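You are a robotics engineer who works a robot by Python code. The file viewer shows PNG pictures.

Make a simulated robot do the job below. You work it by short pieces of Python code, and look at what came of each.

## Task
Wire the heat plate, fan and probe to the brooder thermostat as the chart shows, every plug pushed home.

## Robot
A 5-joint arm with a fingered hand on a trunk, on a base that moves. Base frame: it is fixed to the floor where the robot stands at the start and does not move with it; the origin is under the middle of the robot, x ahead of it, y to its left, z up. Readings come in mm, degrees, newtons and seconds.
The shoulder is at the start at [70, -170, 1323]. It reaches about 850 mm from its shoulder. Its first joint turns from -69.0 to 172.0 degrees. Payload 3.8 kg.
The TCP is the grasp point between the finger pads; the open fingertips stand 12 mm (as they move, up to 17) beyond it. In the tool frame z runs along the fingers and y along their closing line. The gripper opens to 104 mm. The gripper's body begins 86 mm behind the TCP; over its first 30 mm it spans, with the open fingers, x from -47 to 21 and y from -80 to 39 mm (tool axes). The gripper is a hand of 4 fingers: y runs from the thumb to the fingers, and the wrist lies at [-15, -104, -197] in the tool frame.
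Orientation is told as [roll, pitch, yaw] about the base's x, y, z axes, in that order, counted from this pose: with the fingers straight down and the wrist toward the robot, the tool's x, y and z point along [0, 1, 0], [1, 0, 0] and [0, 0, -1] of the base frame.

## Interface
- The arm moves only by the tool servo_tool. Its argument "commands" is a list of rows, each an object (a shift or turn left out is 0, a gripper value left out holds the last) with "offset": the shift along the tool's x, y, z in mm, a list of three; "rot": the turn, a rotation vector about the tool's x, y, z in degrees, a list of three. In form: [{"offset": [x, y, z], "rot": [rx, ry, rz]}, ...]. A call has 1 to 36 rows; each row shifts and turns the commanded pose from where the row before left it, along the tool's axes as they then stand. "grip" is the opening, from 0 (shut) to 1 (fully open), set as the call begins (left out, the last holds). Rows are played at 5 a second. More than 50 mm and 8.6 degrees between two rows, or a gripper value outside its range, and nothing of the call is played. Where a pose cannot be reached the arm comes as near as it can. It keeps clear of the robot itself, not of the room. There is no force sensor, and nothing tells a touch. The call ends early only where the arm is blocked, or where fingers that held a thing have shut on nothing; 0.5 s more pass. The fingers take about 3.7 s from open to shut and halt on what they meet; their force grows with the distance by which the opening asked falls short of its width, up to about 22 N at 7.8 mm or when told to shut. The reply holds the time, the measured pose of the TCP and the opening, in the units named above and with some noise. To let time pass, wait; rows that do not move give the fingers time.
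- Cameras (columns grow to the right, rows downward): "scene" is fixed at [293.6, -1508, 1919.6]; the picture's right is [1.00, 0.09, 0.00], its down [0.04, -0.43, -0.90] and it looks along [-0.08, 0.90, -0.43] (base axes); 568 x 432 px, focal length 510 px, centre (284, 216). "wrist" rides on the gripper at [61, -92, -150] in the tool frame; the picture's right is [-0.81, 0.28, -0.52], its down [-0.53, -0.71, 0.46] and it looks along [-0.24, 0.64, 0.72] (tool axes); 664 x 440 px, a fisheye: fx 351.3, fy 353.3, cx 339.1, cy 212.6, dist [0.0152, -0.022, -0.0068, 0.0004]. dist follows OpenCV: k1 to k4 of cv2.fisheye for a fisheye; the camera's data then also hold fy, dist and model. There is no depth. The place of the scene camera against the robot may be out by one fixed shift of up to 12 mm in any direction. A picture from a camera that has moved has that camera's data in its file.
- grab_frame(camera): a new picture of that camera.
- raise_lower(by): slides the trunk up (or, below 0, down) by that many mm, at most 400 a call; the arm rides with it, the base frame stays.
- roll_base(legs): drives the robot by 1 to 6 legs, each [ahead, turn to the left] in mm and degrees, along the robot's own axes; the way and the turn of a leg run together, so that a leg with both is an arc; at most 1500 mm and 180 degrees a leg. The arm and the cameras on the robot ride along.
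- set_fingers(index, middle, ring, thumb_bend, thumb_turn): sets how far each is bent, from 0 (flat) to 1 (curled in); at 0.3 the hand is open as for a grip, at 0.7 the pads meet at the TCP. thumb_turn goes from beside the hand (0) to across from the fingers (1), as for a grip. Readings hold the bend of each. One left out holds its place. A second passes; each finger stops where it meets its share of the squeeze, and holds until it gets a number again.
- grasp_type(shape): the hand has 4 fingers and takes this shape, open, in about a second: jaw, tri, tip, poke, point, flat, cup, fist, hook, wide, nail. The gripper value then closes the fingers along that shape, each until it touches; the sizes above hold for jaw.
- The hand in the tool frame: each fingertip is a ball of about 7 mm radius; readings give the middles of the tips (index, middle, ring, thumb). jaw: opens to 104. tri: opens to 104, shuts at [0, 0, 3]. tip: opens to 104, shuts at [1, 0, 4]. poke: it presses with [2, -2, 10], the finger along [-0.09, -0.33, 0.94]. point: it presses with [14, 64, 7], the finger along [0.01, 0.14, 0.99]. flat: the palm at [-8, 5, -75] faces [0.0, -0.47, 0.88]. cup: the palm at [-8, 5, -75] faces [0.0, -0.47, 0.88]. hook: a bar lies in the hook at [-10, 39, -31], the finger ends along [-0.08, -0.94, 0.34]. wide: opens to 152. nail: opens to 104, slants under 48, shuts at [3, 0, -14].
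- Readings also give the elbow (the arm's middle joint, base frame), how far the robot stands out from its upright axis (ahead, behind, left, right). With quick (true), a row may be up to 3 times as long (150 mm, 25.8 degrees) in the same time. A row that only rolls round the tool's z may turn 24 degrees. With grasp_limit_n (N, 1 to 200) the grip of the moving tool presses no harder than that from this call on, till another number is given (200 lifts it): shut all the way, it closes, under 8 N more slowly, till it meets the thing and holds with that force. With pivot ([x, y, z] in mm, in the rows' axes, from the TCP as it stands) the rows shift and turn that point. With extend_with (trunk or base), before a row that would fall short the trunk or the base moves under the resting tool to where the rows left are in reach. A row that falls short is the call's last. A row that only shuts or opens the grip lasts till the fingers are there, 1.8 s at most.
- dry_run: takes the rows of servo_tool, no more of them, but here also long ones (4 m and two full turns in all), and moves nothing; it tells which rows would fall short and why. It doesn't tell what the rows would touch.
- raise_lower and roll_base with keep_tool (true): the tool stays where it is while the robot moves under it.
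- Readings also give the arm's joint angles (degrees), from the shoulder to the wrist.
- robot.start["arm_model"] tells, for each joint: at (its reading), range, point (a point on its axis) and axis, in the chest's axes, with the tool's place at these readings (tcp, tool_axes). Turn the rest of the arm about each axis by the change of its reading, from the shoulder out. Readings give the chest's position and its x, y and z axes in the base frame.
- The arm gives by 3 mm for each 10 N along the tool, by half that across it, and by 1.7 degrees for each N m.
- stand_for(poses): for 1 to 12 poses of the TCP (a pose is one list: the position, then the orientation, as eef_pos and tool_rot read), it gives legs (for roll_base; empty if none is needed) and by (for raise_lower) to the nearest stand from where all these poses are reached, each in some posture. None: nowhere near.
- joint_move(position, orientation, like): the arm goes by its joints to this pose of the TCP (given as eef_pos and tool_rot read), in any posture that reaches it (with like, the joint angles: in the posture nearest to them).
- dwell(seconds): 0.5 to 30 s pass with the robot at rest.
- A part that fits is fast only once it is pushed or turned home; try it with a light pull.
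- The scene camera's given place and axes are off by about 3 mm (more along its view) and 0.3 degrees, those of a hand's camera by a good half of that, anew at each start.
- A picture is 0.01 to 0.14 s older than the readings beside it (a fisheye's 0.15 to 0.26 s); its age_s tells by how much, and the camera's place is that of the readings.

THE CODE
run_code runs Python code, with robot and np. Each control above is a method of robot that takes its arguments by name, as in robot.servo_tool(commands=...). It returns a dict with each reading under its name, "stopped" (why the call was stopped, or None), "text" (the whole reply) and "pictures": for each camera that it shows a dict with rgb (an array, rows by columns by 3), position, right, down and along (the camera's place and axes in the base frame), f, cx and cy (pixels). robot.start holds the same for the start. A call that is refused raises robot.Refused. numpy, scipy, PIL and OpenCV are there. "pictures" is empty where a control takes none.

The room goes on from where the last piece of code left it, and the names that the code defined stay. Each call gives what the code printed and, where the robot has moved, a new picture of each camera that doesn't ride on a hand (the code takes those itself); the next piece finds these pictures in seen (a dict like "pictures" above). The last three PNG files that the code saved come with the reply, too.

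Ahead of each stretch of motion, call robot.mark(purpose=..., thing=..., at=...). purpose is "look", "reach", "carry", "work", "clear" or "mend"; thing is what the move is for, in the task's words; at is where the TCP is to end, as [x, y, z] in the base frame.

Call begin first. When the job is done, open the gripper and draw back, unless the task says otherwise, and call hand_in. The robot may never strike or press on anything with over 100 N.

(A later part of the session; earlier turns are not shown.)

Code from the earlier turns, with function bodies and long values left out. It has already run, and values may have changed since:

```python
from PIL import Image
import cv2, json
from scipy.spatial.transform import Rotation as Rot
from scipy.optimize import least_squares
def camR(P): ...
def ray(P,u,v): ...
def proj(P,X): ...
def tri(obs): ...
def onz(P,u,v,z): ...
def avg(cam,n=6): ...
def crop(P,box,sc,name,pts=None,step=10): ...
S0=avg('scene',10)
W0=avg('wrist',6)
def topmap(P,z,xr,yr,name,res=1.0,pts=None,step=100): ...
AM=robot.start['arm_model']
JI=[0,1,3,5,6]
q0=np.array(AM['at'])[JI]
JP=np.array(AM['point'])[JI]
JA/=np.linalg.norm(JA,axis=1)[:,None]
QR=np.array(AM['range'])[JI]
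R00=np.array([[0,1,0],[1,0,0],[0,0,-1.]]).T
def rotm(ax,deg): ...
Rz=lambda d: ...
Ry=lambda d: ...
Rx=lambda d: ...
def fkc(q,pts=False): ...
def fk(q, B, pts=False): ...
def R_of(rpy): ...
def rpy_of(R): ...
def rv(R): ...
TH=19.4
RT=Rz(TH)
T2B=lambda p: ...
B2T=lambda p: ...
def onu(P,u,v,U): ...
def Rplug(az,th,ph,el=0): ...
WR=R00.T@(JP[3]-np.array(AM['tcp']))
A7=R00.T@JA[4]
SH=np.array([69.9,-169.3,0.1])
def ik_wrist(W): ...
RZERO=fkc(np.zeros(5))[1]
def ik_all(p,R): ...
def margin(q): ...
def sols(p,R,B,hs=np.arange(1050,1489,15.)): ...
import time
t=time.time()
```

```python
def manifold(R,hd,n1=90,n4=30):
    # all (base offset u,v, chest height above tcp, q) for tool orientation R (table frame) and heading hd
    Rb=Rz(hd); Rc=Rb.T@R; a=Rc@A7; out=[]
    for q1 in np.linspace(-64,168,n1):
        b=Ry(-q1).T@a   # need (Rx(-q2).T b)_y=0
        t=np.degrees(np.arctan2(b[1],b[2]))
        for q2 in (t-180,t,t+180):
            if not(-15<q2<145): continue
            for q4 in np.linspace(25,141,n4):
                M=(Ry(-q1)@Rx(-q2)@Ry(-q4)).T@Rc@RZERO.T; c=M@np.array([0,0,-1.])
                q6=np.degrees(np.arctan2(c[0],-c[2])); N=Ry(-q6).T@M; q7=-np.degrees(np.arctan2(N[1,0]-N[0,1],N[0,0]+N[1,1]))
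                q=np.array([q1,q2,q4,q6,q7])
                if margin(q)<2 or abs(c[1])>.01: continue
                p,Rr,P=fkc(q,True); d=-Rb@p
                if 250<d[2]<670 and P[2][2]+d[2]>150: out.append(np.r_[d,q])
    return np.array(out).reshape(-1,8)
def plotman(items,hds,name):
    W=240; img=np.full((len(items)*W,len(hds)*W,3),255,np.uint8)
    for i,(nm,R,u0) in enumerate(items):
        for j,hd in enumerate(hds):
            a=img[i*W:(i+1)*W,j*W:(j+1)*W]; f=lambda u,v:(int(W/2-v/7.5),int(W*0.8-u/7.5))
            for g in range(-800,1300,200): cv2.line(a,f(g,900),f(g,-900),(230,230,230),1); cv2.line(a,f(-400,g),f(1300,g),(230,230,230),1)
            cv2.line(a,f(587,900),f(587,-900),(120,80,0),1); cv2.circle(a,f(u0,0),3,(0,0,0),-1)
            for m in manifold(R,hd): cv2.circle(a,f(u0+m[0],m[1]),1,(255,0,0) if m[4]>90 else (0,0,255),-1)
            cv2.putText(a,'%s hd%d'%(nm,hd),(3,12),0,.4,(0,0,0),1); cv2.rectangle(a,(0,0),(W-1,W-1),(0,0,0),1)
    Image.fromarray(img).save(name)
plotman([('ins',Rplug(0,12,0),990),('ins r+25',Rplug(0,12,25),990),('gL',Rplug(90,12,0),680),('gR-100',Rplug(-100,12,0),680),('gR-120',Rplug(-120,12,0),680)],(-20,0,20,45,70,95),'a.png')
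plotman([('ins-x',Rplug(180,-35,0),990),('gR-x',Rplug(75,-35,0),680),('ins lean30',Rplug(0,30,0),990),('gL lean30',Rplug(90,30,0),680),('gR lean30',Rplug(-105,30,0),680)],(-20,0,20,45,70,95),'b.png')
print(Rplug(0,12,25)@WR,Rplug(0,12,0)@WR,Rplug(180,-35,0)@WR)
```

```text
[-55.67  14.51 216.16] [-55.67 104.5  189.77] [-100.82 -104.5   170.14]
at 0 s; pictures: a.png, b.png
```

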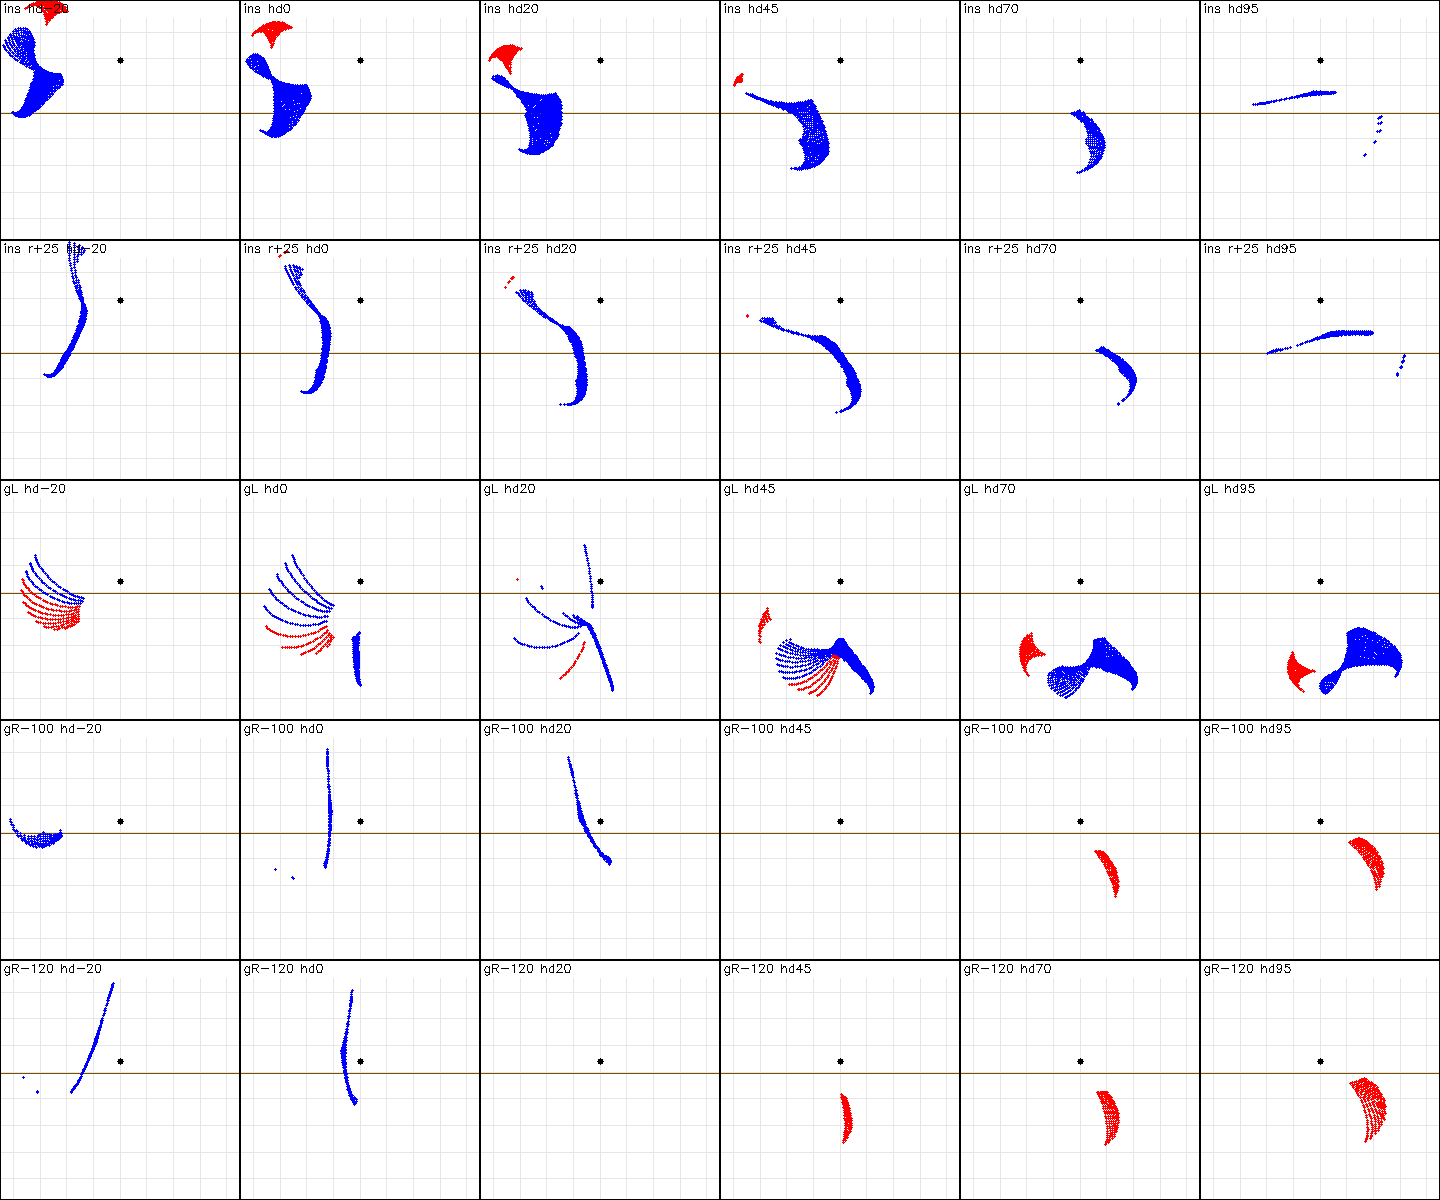

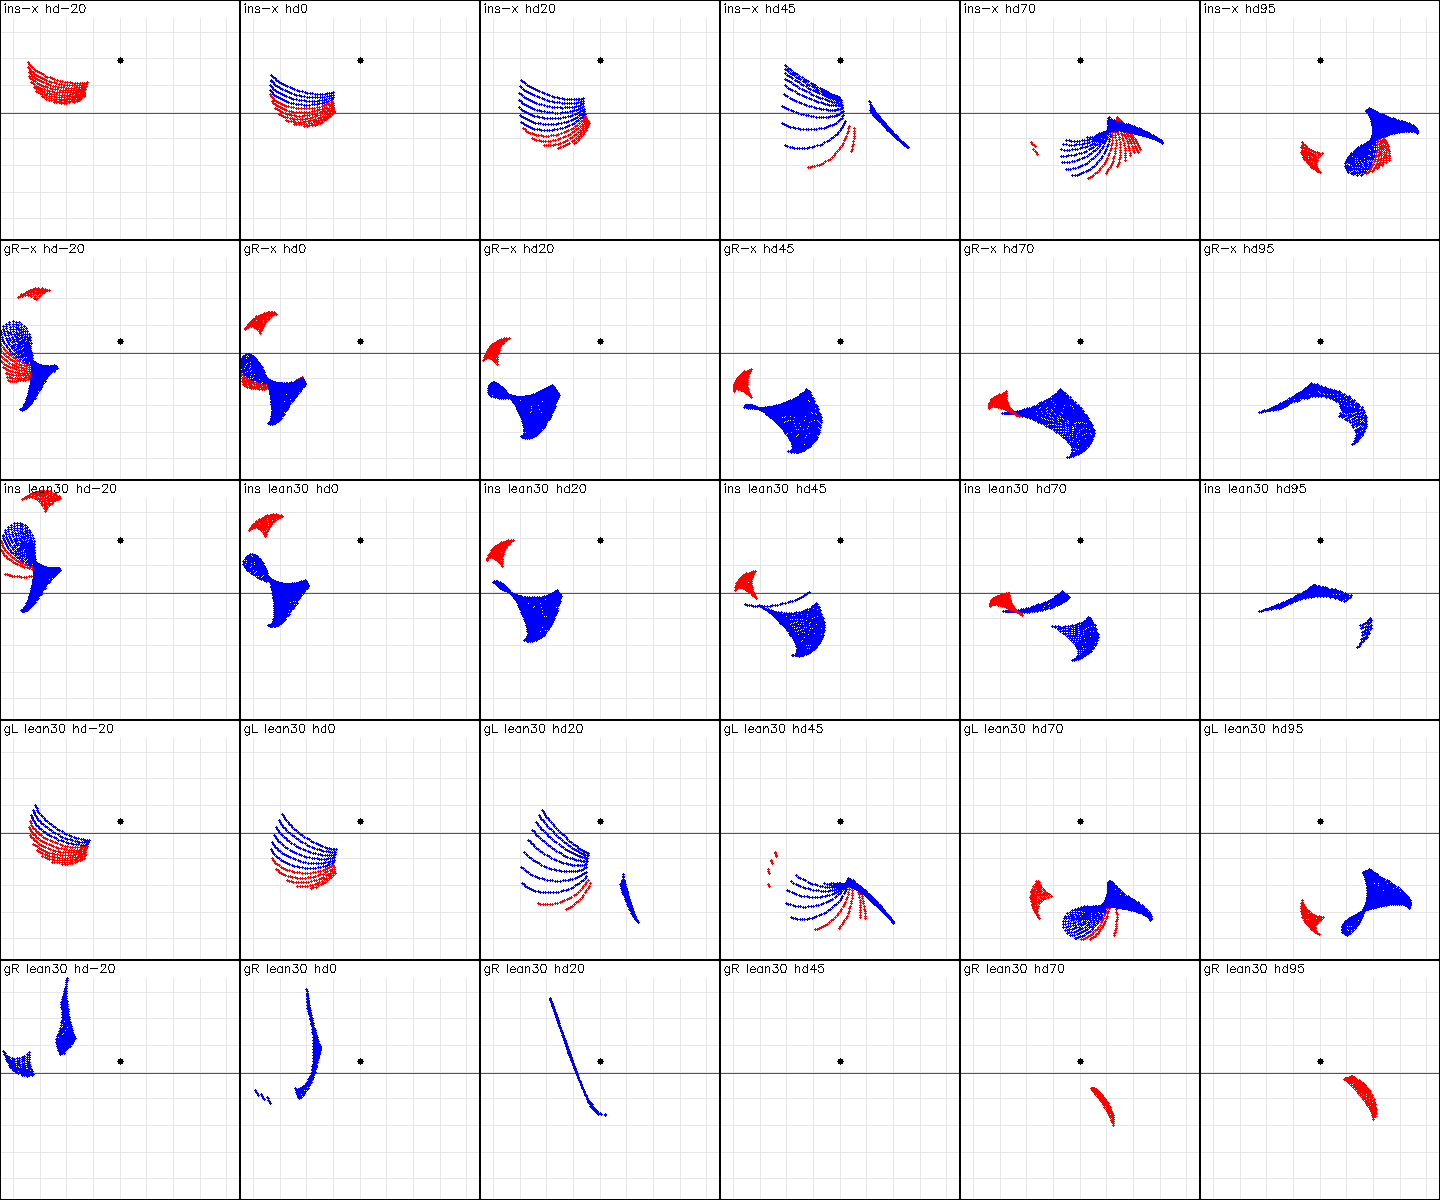

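```python
rs=[robot.grab_frame(camera='wrist') for _ in range(20)]
print(rs[0].keys()); print(rs[0]['text'])
for k in ('eef_pos','tool_rot','fingertips','joint angles','robot x, y, heading','chest position','gripper_width'):
    if k in rs[0]: a=np.array([r[k] for r in rs]); print(k,a.mean(0),a.std(0))
a=np.array([r['pictures']['wrist']['position'] for r in rs]); print(a.mean(0),a.std(0))
print('legs',B2T(onz(S0,313,301,0)),B2T(onz(S0,281,237,0)),B2T(onz(W0,292,298,0)),B2T(onz(S0,368,280,0)))
print('base corners',onz(S0,277,383,150),onz(S0,307,408,150),onz(W0,33,354,150),onz(W0,96,400,150))
print(tri([(S0,277,383),(W0,33,354)]),tri([(S0,307,408),(W0,96,400)]))
def ony(P,u,v,y):
    o,d=ray(P,u,v); return o+d*(y-o[1])/d[1]
print('chest',ony(S0,274,233,-100),ony(S0,222,232,-100),ony(S0,218,290,-60),ony(S0,186,290,-60))
def rows_from(poses,p,R):
    out=[]
    for p2,R2 in poses:
        out.append({'offset':[float(x) for x in R.T@(p2-p)],'rot':[float(x) for x in rv(R.T@R2)]}); p,R=p2,R2
    return out
B=(0,0,0,1323); qa=q0; qb=np.array([-30,20,120,-60,20.])
ps=[fk(qa+(qb-qa)*t,B) for t in np.linspace(0,1,16)]
print(robot.dry_run(commands=rows_from(ps[1:],*ps[0]))['text'])
for off in ([40,0,0],[0,40,0],[0,0,40]): print(off,robot.dry_run(commands=[{'offset':off}]*4)['text'])
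for r in ([4,0,0],[0,4,0],[0,0,4]): print(r,robot.dry_run(commands=[{'rot':r}]*4)['text'])
```

```text
dict_keys(['stopped', 'text', 'taken', 'pictures'])
taken
[ 338.8 -188.4 1152.1] [0. 0. 0.]
legs [ 645.51 1101.31    0.  ] [ 662.   2018.22    0.  ] [ 659.53 -786.54    0.  ] [1090.57 1246.52    0.  ]
base corners [ 99.16 344.47 150.  ] [249.42 201.28 150.  ] [248.12 112.99 150.  ] [249.89 -97.34 150.  ]
(array([204.21,  21.3 , 454.61]), [71.2, 71.2]) (array([ 268.85, -127.18,  488.18]), [11.0, 11.0])
chest [ 140.02 -100.   1188.45] [ -24.82 -100.   1184.64] [-59.69 -60.   938.68] [-172.28  -60.    932.2 ]
every row is in reach
fingertips at the last pose, as now bent (base frame): [[359.0, -270.0, 782.0], [358.0, -287.0, 783.0], [356.0, -303.0, 789.0], [243.0, -260.0, 793.0]]
[40, 0, 0] would fall short: row 1, 2, 3, 4 (row 1: joint 2 at its end (1 is at the shoulder); short by 33.0 mm and 0.0 degrees; no clear posture reaches the last pose from here; with extend_with the robot looks for a place from which the rows are in reach)
fingertips at the last pose, as now bent (base frame): [[489.0, -84.0, 1000.0], [490.0, -101.0, 999.0], [490.0, -118.0, 1003.0], [372.0, -90.0, 1001.0]]
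[0, 40, 0] would fall short: row 1, 2, 3, 4 (row 1: joint 2 at its end (1 is at the shoulder); short by 21.0 mm and 0.0 degrees; no clear posture reaches the last pose from here; it does with the base 200.0 mm ahead and 0.0 to the left; it does with the tool turned by [-11.0, 11.0, 0.0] degrees about the base axes; with extend_with the robot looks for a place from which the rows are in reach)
fingertips at the last pose, as now bent (base frame): [[650.0, -244.0, 1000.0], [651.0, -261.0, 999.0], [651.0, -278.0, 1003.0], [533.0, -250.0, 1001.0]]
[0, 0, 40] would fall short: row 1, 2, 3, 4 (row 1: joint 2 at its end (1 is at the shoulder); short by 37.0 mm and 0.0 degrees; no clear posture reaches the last pose from here; it does with the base 300.0 mm ahead and 0.0 to the left and the trunk moved by 150.0; it does with the tool turned by [0.0, -30.0, 0.0] degrees about the base axes; with extend_with the robot looks for a place from which the rows are in reach)
fingertips at the last pose, as now bent (base frame): [[489.0, -244.0, 840.0], [490.0, -261.0, 839.0], [491.0, -278.0, 843.0], [372.0, -250.0, 841.0]]
[4, 0, 0] would fall short: row 1, 2, 3, 4 (row 1: the arm can't take that pose from this posture; short by 1.0 mm and 4.0 degrees; no clear posture reaches the last pose from here; it does with the tool turned by [10.0, -11.0, -3.0] degrees about the base axes; with extend_with the robot looks for a place from which the rows are in reach)
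fingertips at the last pose, as now bent (base frame): [[486.0, -244.0, 984.0], [487.0, -261.0, 983.0], [488.0, -278.0, 986.0], [374.0, -250.0, 1017.0]]
[0, 4, 0] would fall short: row 1, 2, 3, 4 (row 1: the arm can't take that pose from this posture; short by 1.0 mm and 3.0 degrees; no clear posture reaches the last pose from here; it does with the tool turned by [-15.0, 0.0, 0.0] degrees about the base axes; with extend_with the robot looks for a place from which the rows are in reach)
fingertips at the last pose, as now bent (base frame): [[490.0, -243.0, 1002.0], [491.0, -259.0, 996.0], [491.0, -277.0, 995.0], [373.0, -249.0, 1001.0]]
[0, 0, 4] every row is in reach
fingertips at the last pose, as now bent (base frame): [[489.0, -260.0, 1000.0], [485.0, -277.0, 999.0], [481.0, -293.0, 1003.0], [375.0, -233.0, 1001.0]]
at 0 s; pictures: scene
```

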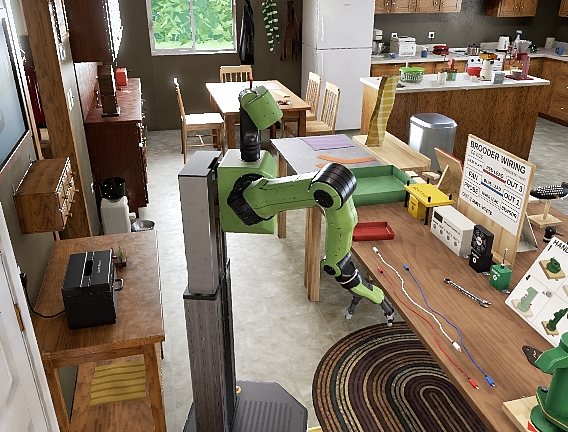

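```python
from scipy.optimize import minimize
def leg(B,d,t):
    a=np.radians(B[2]); tr=np.radians(t); c=d*np.sinc(tr/2/np.pi)
    return np.array([B[0]+c*np.cos(a+tr/2),B[1]+c*np.sin(a+tr/2),B[2]+t,B[3]])
def ikb(p,R,B,b=0):
    Rb=Rz(B[2]); s=ik_all(Rb.T@(np.array(p,float)-np.array([B[0],B[1],B[3]])),Rb.T@R)
    return (s[b][1],s[b][2]) if s else (None,None)
def pcost(p,R,B,w=1.,j7=165):
    q,e=ikb(p,R,B)
    if q is None: return 1e4+np.linalg.norm(np.array(p)-[B[0],B[1],B[3]])
    r=lambda x:max(0,x)**2
    return w*e*e+.1*r(55-q[2])+.1*r(q[2]-125)+.3*r(abs(q[3])-106)+1*r(abs(q[4])-j7)+.2*r(-55-q[0])+.2*r(-8-q[1])+.02*r(q[1]-60)+.02*r(B[0]-480)+.1*r(B[3]-1470)
def search(f,lo,hi,n=30,seed=0,k=5):
    rg=np.random.default_rng(seed); lo=np.array(lo,float); hi=np.array(hi,float); out=[]
    for _ in range(n):
        X=rg.random((60,len(lo))); x0=min(X,key=lambda x:f(lo+x*(hi-lo)))
        r=minimize(lambda x:f(lo+x*(hi-lo)),x0,method='Nelder-Mead',options=dict(maxfev=1200,adaptive=True)); out.append((r.fun,lo+r.x*(hi-lo)))
    return sorted(out,key=lambda a:a[0])[:k]
Bs=np.array([0,0,-19.4,1323.])
def st(x):
    A=leg(leg(Bs,0,x[0]),x[1],x[2]); A[3]=x[3]; Bq=leg(A,x[4],x[5]); C=leg(Bq,x[6],x[7]); C[3]=x[8]; return A,Bq,C
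def f(x):
    A,Bq,C=st(x)
    c=pcost([738,153,808],Rplug(88,12,0),A,3)+pcost([738,153,900],Rplug(88,12,0),A,.1)
    c+=pcost([992,345,837],Rplug(0,12,5),Bq,.1)+pcost([870,345,837],Rplug(0,12,5),Bq,.03)+pcost([700,-200,808],Rplug(-102,12,0),C,1)
    return c+(abs(x[0])+abs(x[2])+abs(x[5])+abs(x[7]))*.03+(abs(x[1])+abs(x[4])+abs(x[6]))*.005+(abs(x[3]-1323)+abs(x[8]-x[3]))*.005
t=time.time()
for c,x in search(f,[0,0,-60,1300,-300,-60,-500,-70,1350],[90,500,90,1460,500,60,300,0,1470],n=24):
    A,Bq,C=st(x); print(round(c,1),x,'\n  ',A,ikb([738,153,808],Rplug(88,12,0),A),'\n  ',Bq,ikb([992,345,837],Rplug(0,12,5),Bq),'\n  ',C,ikb([700,-200,808],Rplug(-102,12,0),C))
print(time.time()-t)
```

```text
11.2 [  66.18  346.64  -22.15 1404.     93.55   36.84  157.59  -78.33 1386.4 ] 
   [ 279.75  201.02   24.62 1404.  ] (array([-16.46,  11.66,  96.38, -42.42,  37.71]), np.float64(-0.11642378542584228)) 
   [ 346.94  263.78   61.46 1404.  ] (array([ 16.  ,  30.55,  54.83, -91.79, 141.75]), np.float64(0.41433245376892175)) 
   [ 481.65  319.03  -16.86 1386.4 ] (array([  19.48,   21.92,   52.68, -107.01,  165.22]), np.float64(0.05999460440993619))
11.3 [  70.09  318.16  -29.71 1403.12  123.35   40.45  158.57  -78.3  1385.93] 
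   [ 255.06  184.18   20.98 1403.12] (array([ -9.28,   6.85,  91.45, -44.  ,  30.41]), np.float64(-0.06197556295514203)) 
   [ 345.95  263.76   61.43 1403.12] (array([ 16.15,  30.61,  54.74, -91.82, 141.63]), np.float64(0.40659439860906427)) 
   [ 481.52  319.32  -16.87 1385.93] (array([  19.51,   21.96,   52.73, -107.08,  165.19]), np.float64(0.07026061458975587))
12.2 [  71.62  420.8   -22.56 1393.01   22.25   29.08  172.27  -76.23 1365.76] 
   [ 315.8   273.98   29.67 1393.01] (array([-32.46,  26.98, 103.43, -35.75,  57.49]), np.float64(-0.12353722132139422)) 
   [ 331.58  289.33   58.75 1393.01] (array([ 17.1 ,  31.29,  54.99, -91.57, 138.61]), np.float64(-0.0436875421676003)) 
   [ 481.17  345.67  -17.48 1365.76] (array([  22.16,   24.08,   51.46, -108.04,  162.37]), np.float64(0.11104969019706047))
13.2 [  72.35  354.33  -38.57 1469.25  151.51   49.17   93.12  -80.44 1386.17] 
   [ 289.35  192.77   14.39 1469.25] (array([ -7.41,   0.61,  76.02, -29.99,  20.63]), np.float64(-0.1595923180225733)) 
   [ 403.56  285.16   63.56 1469.25] (array([  6.87,  27.41,  55.12, -85.  , 148.9 ]), np.float64(0.8783596091108663)) 
   [ 482.21  319.1   -16.88 1386.17] (array([  19.36,   21.97,   52.89, -107.1 ,  165.2 ]), np.float64(0.11334365112681602))
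13.2 [  88.95  308.48  -61.39 1404.69  148.87   53.21  156.72  -78.21 1383.92] 
   [ 228.88  184.42    8.17 1404.69] (array([  1.82,  -4.05,  80.03, -43.41,  12.91]), np.float64(0.04881659836523717)) 
   [ 346.82  266.3    61.37 1404.69] (array([ 15.76,  30.65,  54.92, -91.62, 141.71]), np.float64(0.5433019223601183)) 
   [ 480.85  321.18  -16.84 1383.92] (array([  19.68,   22.17,   52.75, -107.27,  165.  ]), np.float64(0.15599693892627373))
31.413402557373047
at 0 s; pictures: none, as the robot has not moved
```

```python
for z in (720,800,900): print(z,onz(S0,164,337,z),onz(S0,156,231,z))
A=np.array([280,201,24.6,1404.])
def f2(x):
    B=leg(leg(Bs,x[0],x[1]),x[2],x[3]); return np.r_[(B-A)[:3],(x[0]-170)*.01]
r=least_squares(f2,[150,70,200,-20]); print(r.x,r.fun); legs1=r.x.reshape(2,2)
for t in np.linspace(0,1,5): print(fk(q0,leg(Bs,*(legs1[0]*t)))[0],fk(q0,leg(leg(Bs,*legs1[0]),*(legs1[1]*t)))[0])
```

```text
720 [-272.92  -56.97  720.  ] [-568.01  771.78  720.  ]
800 [-235.14 -153.73  800.  ] [-510.55  619.74  800.  ]
900 [-187.91 -274.69  900.  ] [-438.72  429.7   900.  ]
[170.    85.5  200.73 -41.5 ] [ 0. -0. -0.  0.]
[ 324.13 -378.66 1003.1 ] [ 544.92  354.71 1003.1 ]
[ 481.61 -240.88 1003.1 ] [ 615.54  321.15 1003.1 ]
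[ 578.04  -55.18 1003.1 ] [ 678.95  275.41 1003.1 ]
[ 600.16  152.89 1003.1 ] [ 733.1   219.01 1003.1 ]
[ 544.92  354.71 1003.1 ] [ 776.2   153.77 1003.1 ]
at 0 s; pictures: none, as the robot has not moved
```

```python
LOG=[]; ST={}
def upd(r,show=True):
    LOG.append(r); ST['r']=r
    ST['p']=B2T(r['eef_pos']); ST['R']=RT.T@R_of(r['tool_rot']); ST['q']=np.array(r['joint angles'])[JI]
    c=B2T(r['chest position']); ax=B2T(r['chest axes'][0]); ST['B']=np.array([c[0],c[1],np.degrees(np.arctan2(ax[1],ax[0])),c[2]]); ST['tips']=np.array(r['fingertips'])
    if show: print('t',r['t'],'stop',r['stopped'],'| p',ST['p'],'az/lean/roll',angs(ST['R']),'\n  q',ST['q'],'B',ST['B'],'w',r['gripper_width'],'tips',r['fingertips'],r['bend'])
    return r
def angs(R):
    e=Rot.from_matrix(R@np.diag([1,-1,-1.])).as_euler('ZXY',degrees=True); return np.array([e[0],-e[2],e[1]])
def toT(P):
    Q=dict(P)
    for k in('position','right','down','along'): Q[k]=B2T(P[k])
    return Q
PICS={}
def snap(name,n=6):
    P=toT(avg('wrist',n)); P['st']=dict(ST); PICS[name]=P; return P
def full(P,name): crop(P,(0,0,P['rgb'].shape[1],P['rgb'].shape[0]),2,name,step=50)
def mark(pu,th,p): robot.mark(purpose=pu,thing=th,at=[float(round(x,1)) for x in T2B(p)])
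upd(robot.start); PICS['w0']=toT(W0); PICS['w0']['st']=dict(ST); ST0=toT(S0)
mark('reach','blue lead plug',[738,153,808])
upd(robot.grasp_type(shape='tri'))
upd(robot.raise_lower(by=81))
P=snap('w1')
upd(robot.roll_base(legs=[[170,85.5],[200.7,-41.5]])); print(ST['r']['text'])
P=snap('w2'); full(P,'a.png')
```

```text
t 0.0 stop None | p [ 324.4  -379.08 1002.7 ] az/lean/roll [70.6 -0.   0. ] 
  q [-53.  144.1 134.4 -44.4 144.1] B [  -0.01   -0.63  -19.4  1322.8 ] w 103.7 tips [[6.0, 57.9, 3.5], [-10.2, 59.2, 4.4], [-28.0, 59.3, -0.7], [0.1, -59.1, 1.8]] [0.3, 0.3, 0.3, 0.3, 0.97]
t 0.9 stop None | p [ 324.34 -378.95 1002.7 ] az/lean/roll [70.6 -0.   0. ] 
  q [-53.  144.1 134.4 -44.4 144.1] B [  -0.1   -0.6  -19.4 1322.8] w 101.9 tips [[7.8, 58.7, 3.6], [-9.3, 59.1, 4.6], [-25.2, -7.1, -50.3], [0.1, -59.1, 1.8]] [0.31, 0.3, 0.92, 0.3, 0.97]
t 2.4 stop None | p [ 323.31 -380.07 1083.5 ] az/lean/roll [70.6  0.   0.1] 
  q [-53.1 144.  134.3 -44.4 144. ] B [  -0.52   -0.88  -19.4  1404.7 ] w 101.9 tips [[7.8, 58.7, 3.6], [-9.3, 59.1, 4.6], [-25.9, -7.2, -55.6], [0.5, -59.8, 2.1]] [0.31, 0.3, 0.95, 0.3, 0.97]
t 8.8 stop None | p [ 770.03  159.59 1087.2 ] az/lean/roll [114.9  -0.    0.1] 
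  q [-54.  146.6 131.3 -41.4 146.6] B [ 258.97  195.9    25.03 1406.7 ] w 101.9 tips [[7.8, 58.7, 3.6], [-9.3, 59.1, 4.6], [-25.9, -7.2, -55.6], [0.5, -59.8, 2.1]] [0.31, 0.3, 0.95, 0.3, 0.97]
t: 8.8
eef_pos: [673.3, 406.3, 1087.2]
tool_rot: [0.0, 0.1, 44.3]
gripper_width: 101.9
shape: tri
bend: [0.31, 0.3, 0.95, 0.3, 0.97]
fingertips: [[7.8, 58.7, 3.6], [-9.3, 59.1, 4.6], [-25.9, -7.2, -55.6], [0.5, -59.8, 2.1]]
joint angles: [-54.0, 146.6, 0.0, 131.3, 0.0, -41.4, 146.6]
elbow: [667.8, 252.2, 1547.2]
trunk travel left (down, up): [-857.0, 83.0]
robot x, y, heading: [187.9, 287.3, 44.1]
stands out: [505.0, 275.0, 309.0, 432.0]
chest position: [179.2, 270.8, 1406.7]
chest axes: [[0.714, 0.7, 0.0139], [-0.7001, 0.7141, 0.0014], [-0.0089, -0.0107, 0.9999]]
at 9 s; pictures: scene, a.png
```

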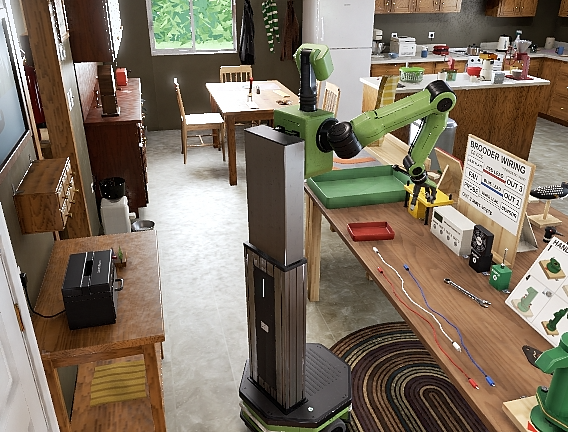

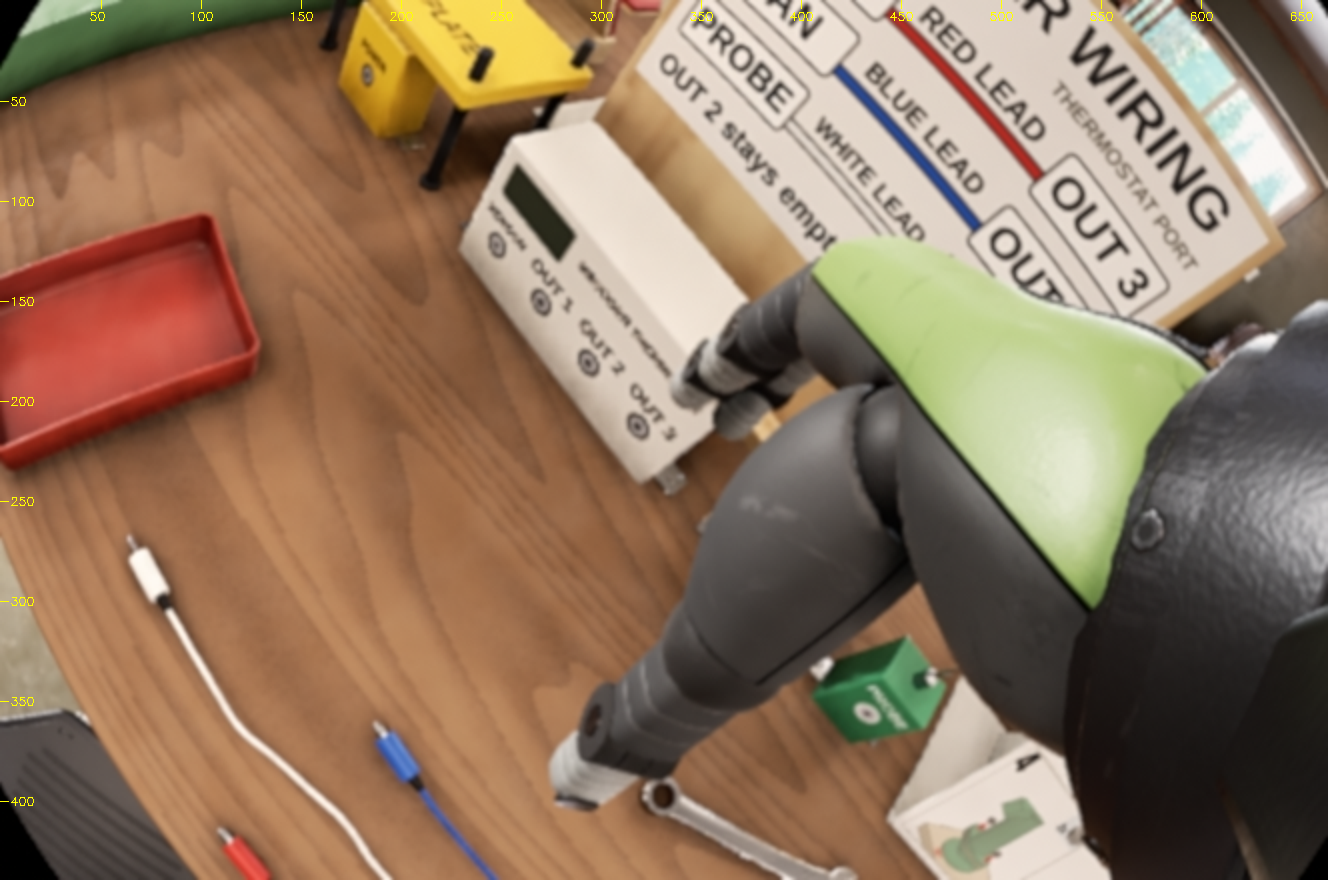

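```python
P=PICS['w2']
crop(P,(170,345,230,410),14,'a.png',step=5); crop(P,(225,95,345,250),7,'b.png')
topmap(ST0,0,(-400,1400),(-900,1100),'c.png',2.5,step=200)
```

```text
at 9 s; pictures: a.png, b.png, c.png
```

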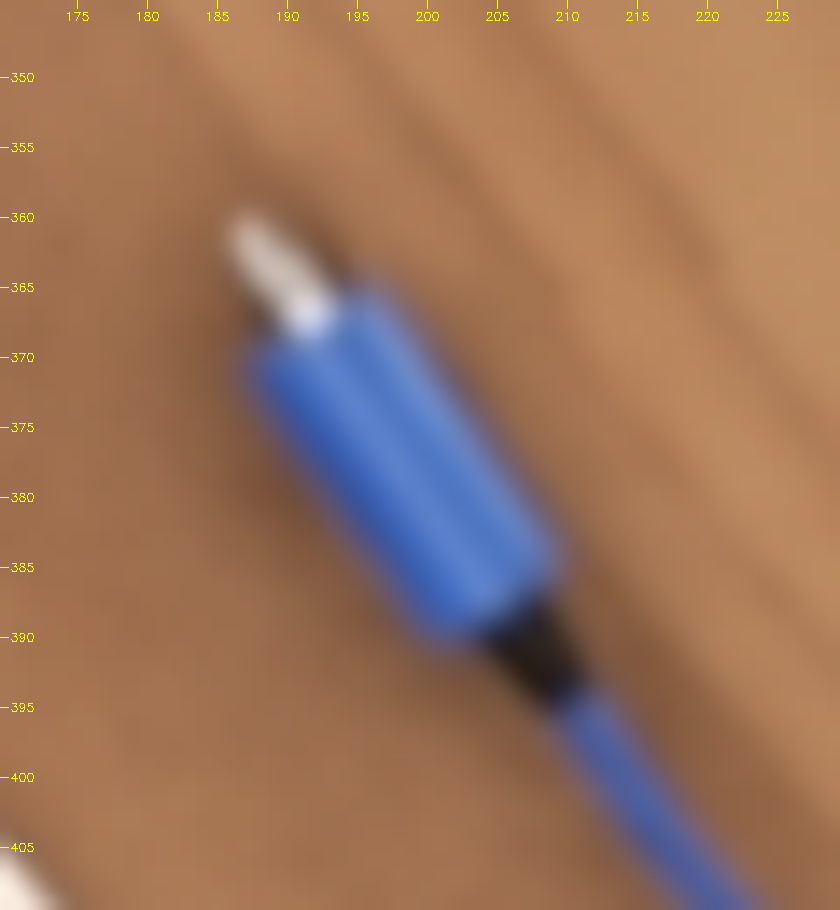

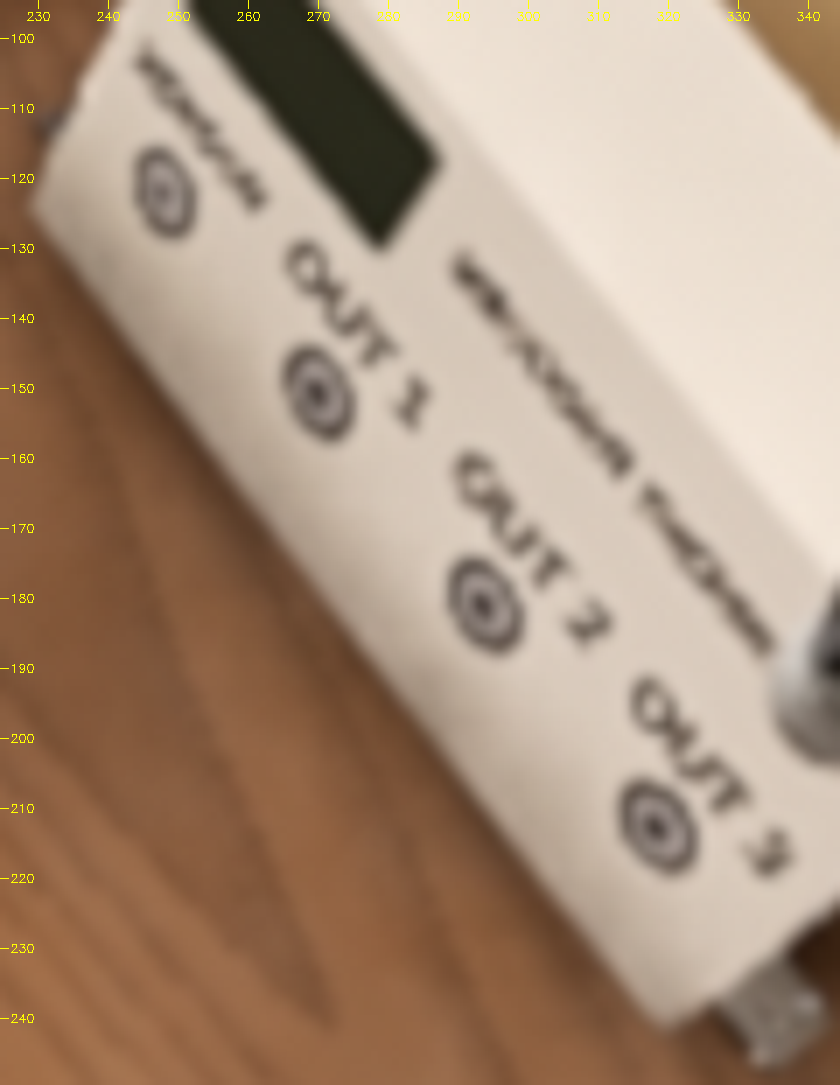

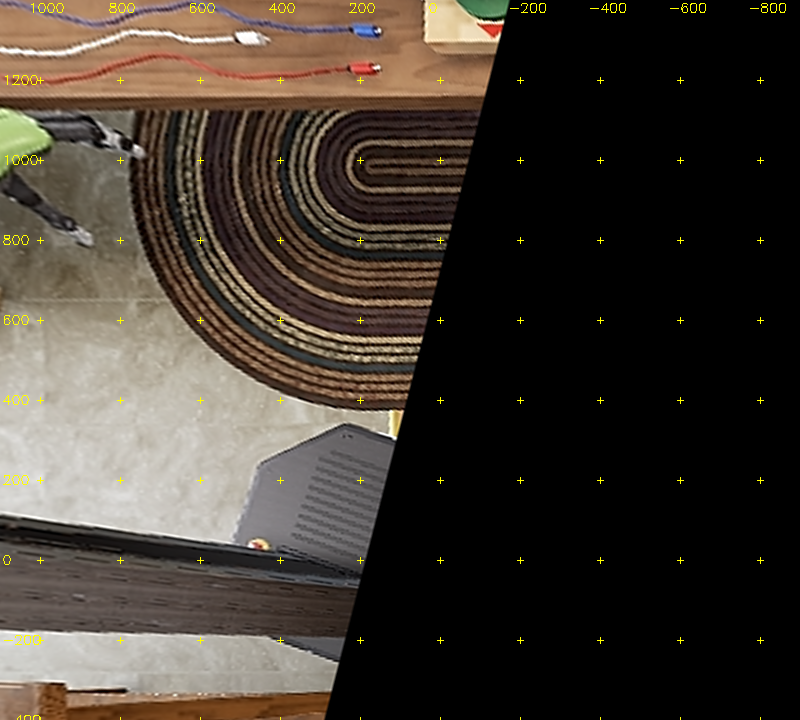

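```python
P=PICS['w2']
ob={'sens':((434.3,226),(248.1,122.1)),'o1':((440.8,231.5),(270,150.7)),'o2':((447.7,237.3),(293.8,181)),'o3':((455,243.4),(318.5,212.6)),'hp':((412.3,207.3),(183.3,37.2)),'probe':((494.4,277.2),(433,356)),
'bL':((405.5,266),(198.5,378)),'wL':((375,249),(74,286))}
for k,(a,b) in ob.items(): print(k,*tri([(ST0,*a),(P,*b)]))
for uv in ((186.5,360),(192,368),(205.6,388.3),(210,394.3)): print(onz(P,*uv,802))
def chest(r=None):
    r=r or ST['r']; M=RT.T@np.array(r['chest axes']).T; u,_,vt=np.linalg.svd(M); return B2T(r['chest position']),u@vt
def fkw(q,C=None,pts=False):
    c,Rc=C or chest(); o=fkc(q,pts); r=(Rc@o[0]+c,Rc@o[1]); return r+([Rc@p+c for p in o[2]],) if pts else r
for r in LOG:
    p,R=fkw(np.array(r['joint angles'])[JI],chest(r)); print(p-B2T(r['eef_pos']),rv(R.T@RT.T@R_of(r['tool_rot'])))
def ik_soft(p,az,lean,roll,qi,w=(3,1,1),off=(0,0,0),C=None):
    def f(q):
        pp,R=fkw(q,C); a=angs(R); d=a-[az,lean,roll]; d[0]=(d[0]+180)%360-180
        return np.r_[(pp+R@np.array(off,float)-p)*5,d*w]
    r=least_squares(f,np.clip(qi,QR[:,0]+1.1,QR[:,1]-1.1),bounds=(QR[:,0]+1,QR[:,1]-1)); return r.x
for z in (950,900,860,810):
    q=ik_soft(np.array([738,153,z]),88,12,0,[-16,11,96,-42,37]); print(z,q,fkw(q)[0],angs(fkw(q)[1]))
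```

```text
sens [1011.41  409.11  832.43] [1.9, 1.9]
o1 [1009.46  346.09  834.55] [1.7, 1.7]
o2 [1008.59  283.87  836.04] [1.4, 1.4]
o3 [1008.22  222.28  836.86] [1.4, 1.4]
hp [1016.45  644.21  826.3 ] [3.3, 3.3]
probe [1007.49  -66.95  838.07] [0.3, 0.3]
bL [730.91 144.64 807.78] [2.2, 2.2]
wL [666.21 314.31 808.11] [2.7, 2.7]
[732.01 170.48 802.  ]
[731.25 159.11 802.  ]
[728.38 130.45 802.  ]
[727.74 121.65 802.  ]
[-0.17 -0.21  0.07] [-0.01 -0.01 -0.  ]
[-0.17 -0.32  0.11] [-0.   -0.01 -0.  ]
[ 0.29 -0.01  0.46] [ 0.08  0.02 -0.04]
[ 0.57 -0.94  0.19] [-0.02 -0.03  0.1 ]
950 [-15.42  16.98 122.15 -69.48  40.21] [737.99 153.01 950.  ] [87.73  9.31 -2.42]
900 [-16.19  15.21 112.9  -59.72  39.61] [738.   153.01 900.  ] [87.84 10.36 -1.46]
860 [-15.75  13.76 104.71 -52.12  38.83] [738. 153. 860.] [87.9  11.03 -0.83]
810 [-13.99  12.02  93.27 -42.55  37.67] [738. 153. 810.] [87.97 11.71 -0.24]
at 9 s; pictures: none, as the robot has not moved
```

```python
from scipy.interpolate import PchipInterpolator, CubicSpline
def jpath(qs,mm=40,deg=7.5,dq=9,ease=True,C=None):
    qs=np.array(qs,float); d=np.r_[0,np.cumsum(np.sqrt(np.linalg.norm(np.diff(qs,axis=0),axis=1)+1e-6))]
    sp=PchipInterpolator(d,qs); s=np.linspace(0,d[-1],400); Q=sp(s); ps=[fkw(q,C) for q in Q]
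    c=np.r_[0,np.cumsum([max(np.linalg.norm(b[0]-a[0])/mm,np.linalg.norm(rv(a[1].T@b[1]))/deg,np.abs(q2-q1).max()/dq) for a,b,q1,q2 in zip(ps,ps[1:],Q,Q[1:])])]
    n=int(np.ceil(c[-1])); w=np.ones(n)
    if ease and n>=2: w=np.r_[.5,np.ones(n-1),.5]
    Qo=sp(np.interp(np.cumsum(w)/w.sum()*c[-1],c,s)); return Qo,[fkw(q,C) for q in Qo]
CMD={}
def play(poses,dry=False,start=None,**kw):
    p,R=start or (ST['p'],ST['R']); rows=rows_from(poses,p,R)
    t=robot.dry_run(commands=rows)['text']
    if dry or not t.startswith('every row'): print(len(rows),t); return None
    r=upd(robot.servo_tool(commands=rows,**kw)); CMD['pose']=poses[-1]
    print('  err',ST['p']-poses[-1][0],rv(ST['R']@poses[-1][1].T)); return r
ax=lambda az:np.array([np.cos(np.radians(az)),np.sin(np.radians(az)),0])
qg=ik_soft(np.array([729.5,141,865]),85,12,0,[-16,11,96,-42,37])
Q,ps=jpath([ST['q'],[-38,70,130,-58,82],qg])
for q,(p,R) in zip(Q,ps): print(q,p,angs(R))
play(ps,dry=True)
```

```text
[-53.38 142.34 131.3  -42.85 142.77] [ 777.86  146.86 1088.97] [114.12  -0.4   -1.65]
[-52.05 133.83 131.27 -45.64 135.18] [ 789.7   122.18 1090.65] [112.11  -1.44  -4.85]
[-50.58 125.32 131.21 -48.28 127.67] [ 797.63   96.92 1090.03] [109.8   -2.56  -7.53]
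[-48.99 116.81 131.12 -50.71 120.27] [ 801.42   72.34 1086.77] [107.29  -3.6   -9.63]
[-47.28 108.29 131.   -52.88 112.98] [ 801.11   49.86 1080.7 ] [104.65  -4.42 -11.11]
[-45.43  99.78 130.84 -54.75 105.81] [ 797.05   30.95 1071.83] [102.01  -4.87 -12.  ]
[-43.47  91.27 130.65 -56.26  98.79] [ 789.9    17.04 1060.43] [ 99.46  -4.82 -12.35]
[-41.37  82.76 130.42 -57.34  91.93] [ 780.56    9.48 1047.05] [ 97.14  -4.16 -12.27]
[-39.15  74.24 130.15 -57.92  85.25] [ 770.14    9.35 1032.57] [ 95.16  -2.8  -11.92]
[-36.79  65.73 129.68 -57.99  78.77] [ 760.36   16.13 1017.65] [ 93.48  -0.81 -11.49]
[-34.21  57.22 128.12 -57.92  72.39] [753.96  23.13 999.45] [ 91.47   0.96 -10.82]
[-31.37  48.71 125.43 -57.7   66.15] [749.39  31.56 976.64] [89.24  2.57 -9.6 ]
[-28.29  40.2  121.75 -57.23  60.05] [745.05  44.67 949.41] [87.14  4.25 -7.71]
[-25.02  31.83 117.34 -56.43  54.24] [740.15  65.6  919.74] [85.56  6.21 -5.27]
[-21.99  24.6  113.03 -55.36  49.39] [735.39  92.65 893.81] [84.83  8.39 -2.87]
[-19.23  18.35 109.05 -54.08  45.34] [731.24 124.06 873.23] [84.81 10.76 -0.83]
[-17.93  15.51 107.19 -53.37  43.56] [729.5 141.  865. ] [85.   12.03  0.03]
17 would fall short: row 5, 8 (row 5: the arm can't take that pose from this posture; short by 12.0 mm and 1.0 degrees; another posture of the arm reaches the last pose; with extend_with the robot looks for a place from which the rows are in reach)
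fingertips at the last pose, as now bent (base frame): [[696.0, 402.0, 861.0], [701.0, 386.0, 856.0], [645.0, 342.0, 910.0], [584.0, 364.0, 860.0]]
at 9 s; pictures: scene
```

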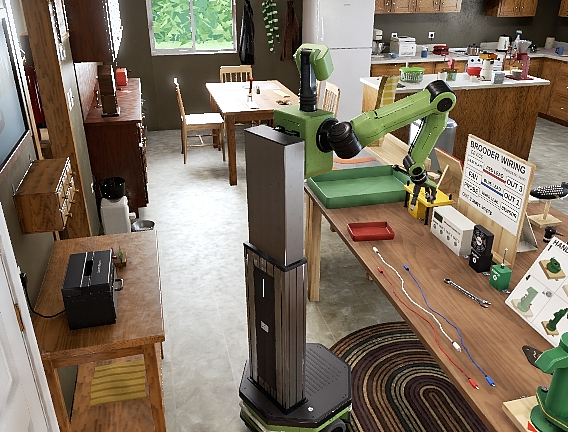

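```python
for mid in ([-38,70,130,-58,82],None,[-42,80,135,-60,90],[-30,80,125,-60,90],[-48,80,130,-45,90]):
    for dq in (9,6):
        Q,ps=jpath([ST['q']]+([mid] if mid else [])+[qg],dq=dq); print(mid,dq,len(ps),min(p[1] for p,R in ps),robot.dry_run(commands=rows_from(ps,ST['p'],ST['R']))['text'].split('\n')[0][:140])
```

```text
[-38, 70, 130, -58, 82] 9 17 9.349183618973683 would fall short: row 5, 8 (row 5: the arm can't take that pose from this posture; short by 12.0 mm and 1.0 degrees; another posture of the 
[-38, 70, 130, -58, 82] 6 23 8.43058622556515 would fall short: row 7 (row 7: the arm can't take that pose from this posture; short by 17.0 mm and 2.0 degrees; another posture of the arm
None 9 17 -24.691180896635586 would fall short: row 3, 6 (row 3: the arm can't take that pose from this posture; short by 12.0 mm and 1.0 degrees; another posture of the 
None 6 23 -25.363188148223827 would fall short: row 6 (row 6: the arm can't take that pose from this posture; short by 21.0 mm and 3.0 degrees; another posture of the arm
[-42, 80, 135, -60, 90] 9 17 26.329080976022937 would fall short: row 6 (row 6: the arm can't take that pose from this posture; short by 19.0 mm and 3.0 degrees; another posture of the arm
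[-42, 80, 135, -60, 90] 6 23 26.415735362342843 would fall short: row 7, 10 (row 7: the arm can't take that pose from this posture; short by 9.0 mm and 1.0 degrees; another posture of the 
[-30, 80, 125, -60, 90] 9 18 -12.656107742023607 would fall short: row 5, 8 (row 5: the arm can't take that pose from this posture; short by 20.0 mm and 3.0 degrees; another posture of the 
[-30, 80, 125, -60, 90] 6 23 -13.200628018600014 would fall short: row 7 (row 7: the arm can't take that pose from this posture; short by 22.0 mm and 3.0 degrees; another posture of the arm
[-48, 80, 130, -45, 90] 9 16 25.428151286576934 would fall short: row 4, 7, 9, 10, 11, 12, 13, 14, 15, 16 (row 4: the arm can't take that pose from this posture; short by 23.0 mm and 1.0 d
[-48, 80, 130, -45, 90] 6 23 25.284473630720584 would fall short: row 6, 10 (row 6: the arm can't take that pose from this posture; short by 8.0 mm and 0.0 degrees; another posture of the
at 9 s; pictures: scene
```

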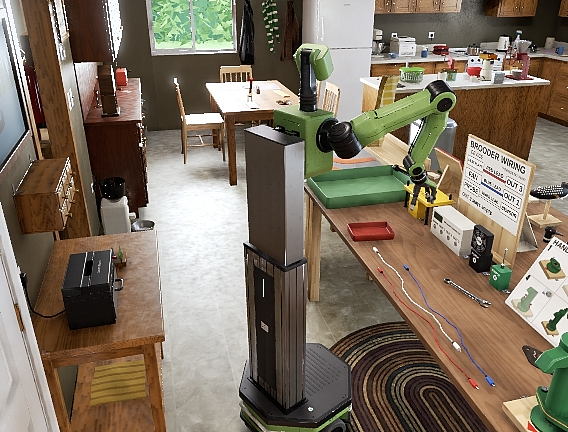

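```python
def jmove(q):
    p,R=fkw(q); l=np.zeros(7); l[JI]=q
    r=upd(robot.joint_move(position=[float(x) for x in T2B(p)],orientation=[float(x) for x in rpy_of(RT@R)],like=[float(x) for x in l])); CMD['pose']=(p,R); print('  err',ST['p']-p,rv(ST['R']@R.T)); return r
qa=ik_soft(np.array([729.5,141,925]),85,12,0,[-16,11,96,-42,37]); print(qa)
mark('reach','blue lead plug',[729.5,141,810])
jmove(qa); P=snap('w3'); full(P,'a.png')
```

```text
[-18.27  18.05 119.13 -64.68  44.92]
t 14.3 stop None | p [727.82 143.28 925.8 ] az/lean/roll [84.9 10.7 -1.2] 
  q [-18.2  18.1 119.1 -64.8  44.8] B [ 258.37  197.49   25.02 1406.2 ] w 101.9 tips [[7.8, 58.7, 3.6], [-9.3, 59.1, 4.6], [-25.9, -7.2, -55.6], [0.5, -59.8, 2.1]] [0.31, 0.3, 0.95, 0.3, 0.97]
  err [-1.68  2.28  0.8 ] [-0.22 -0.01  0.01]
at 14 s; pictures: scene, a.png
```

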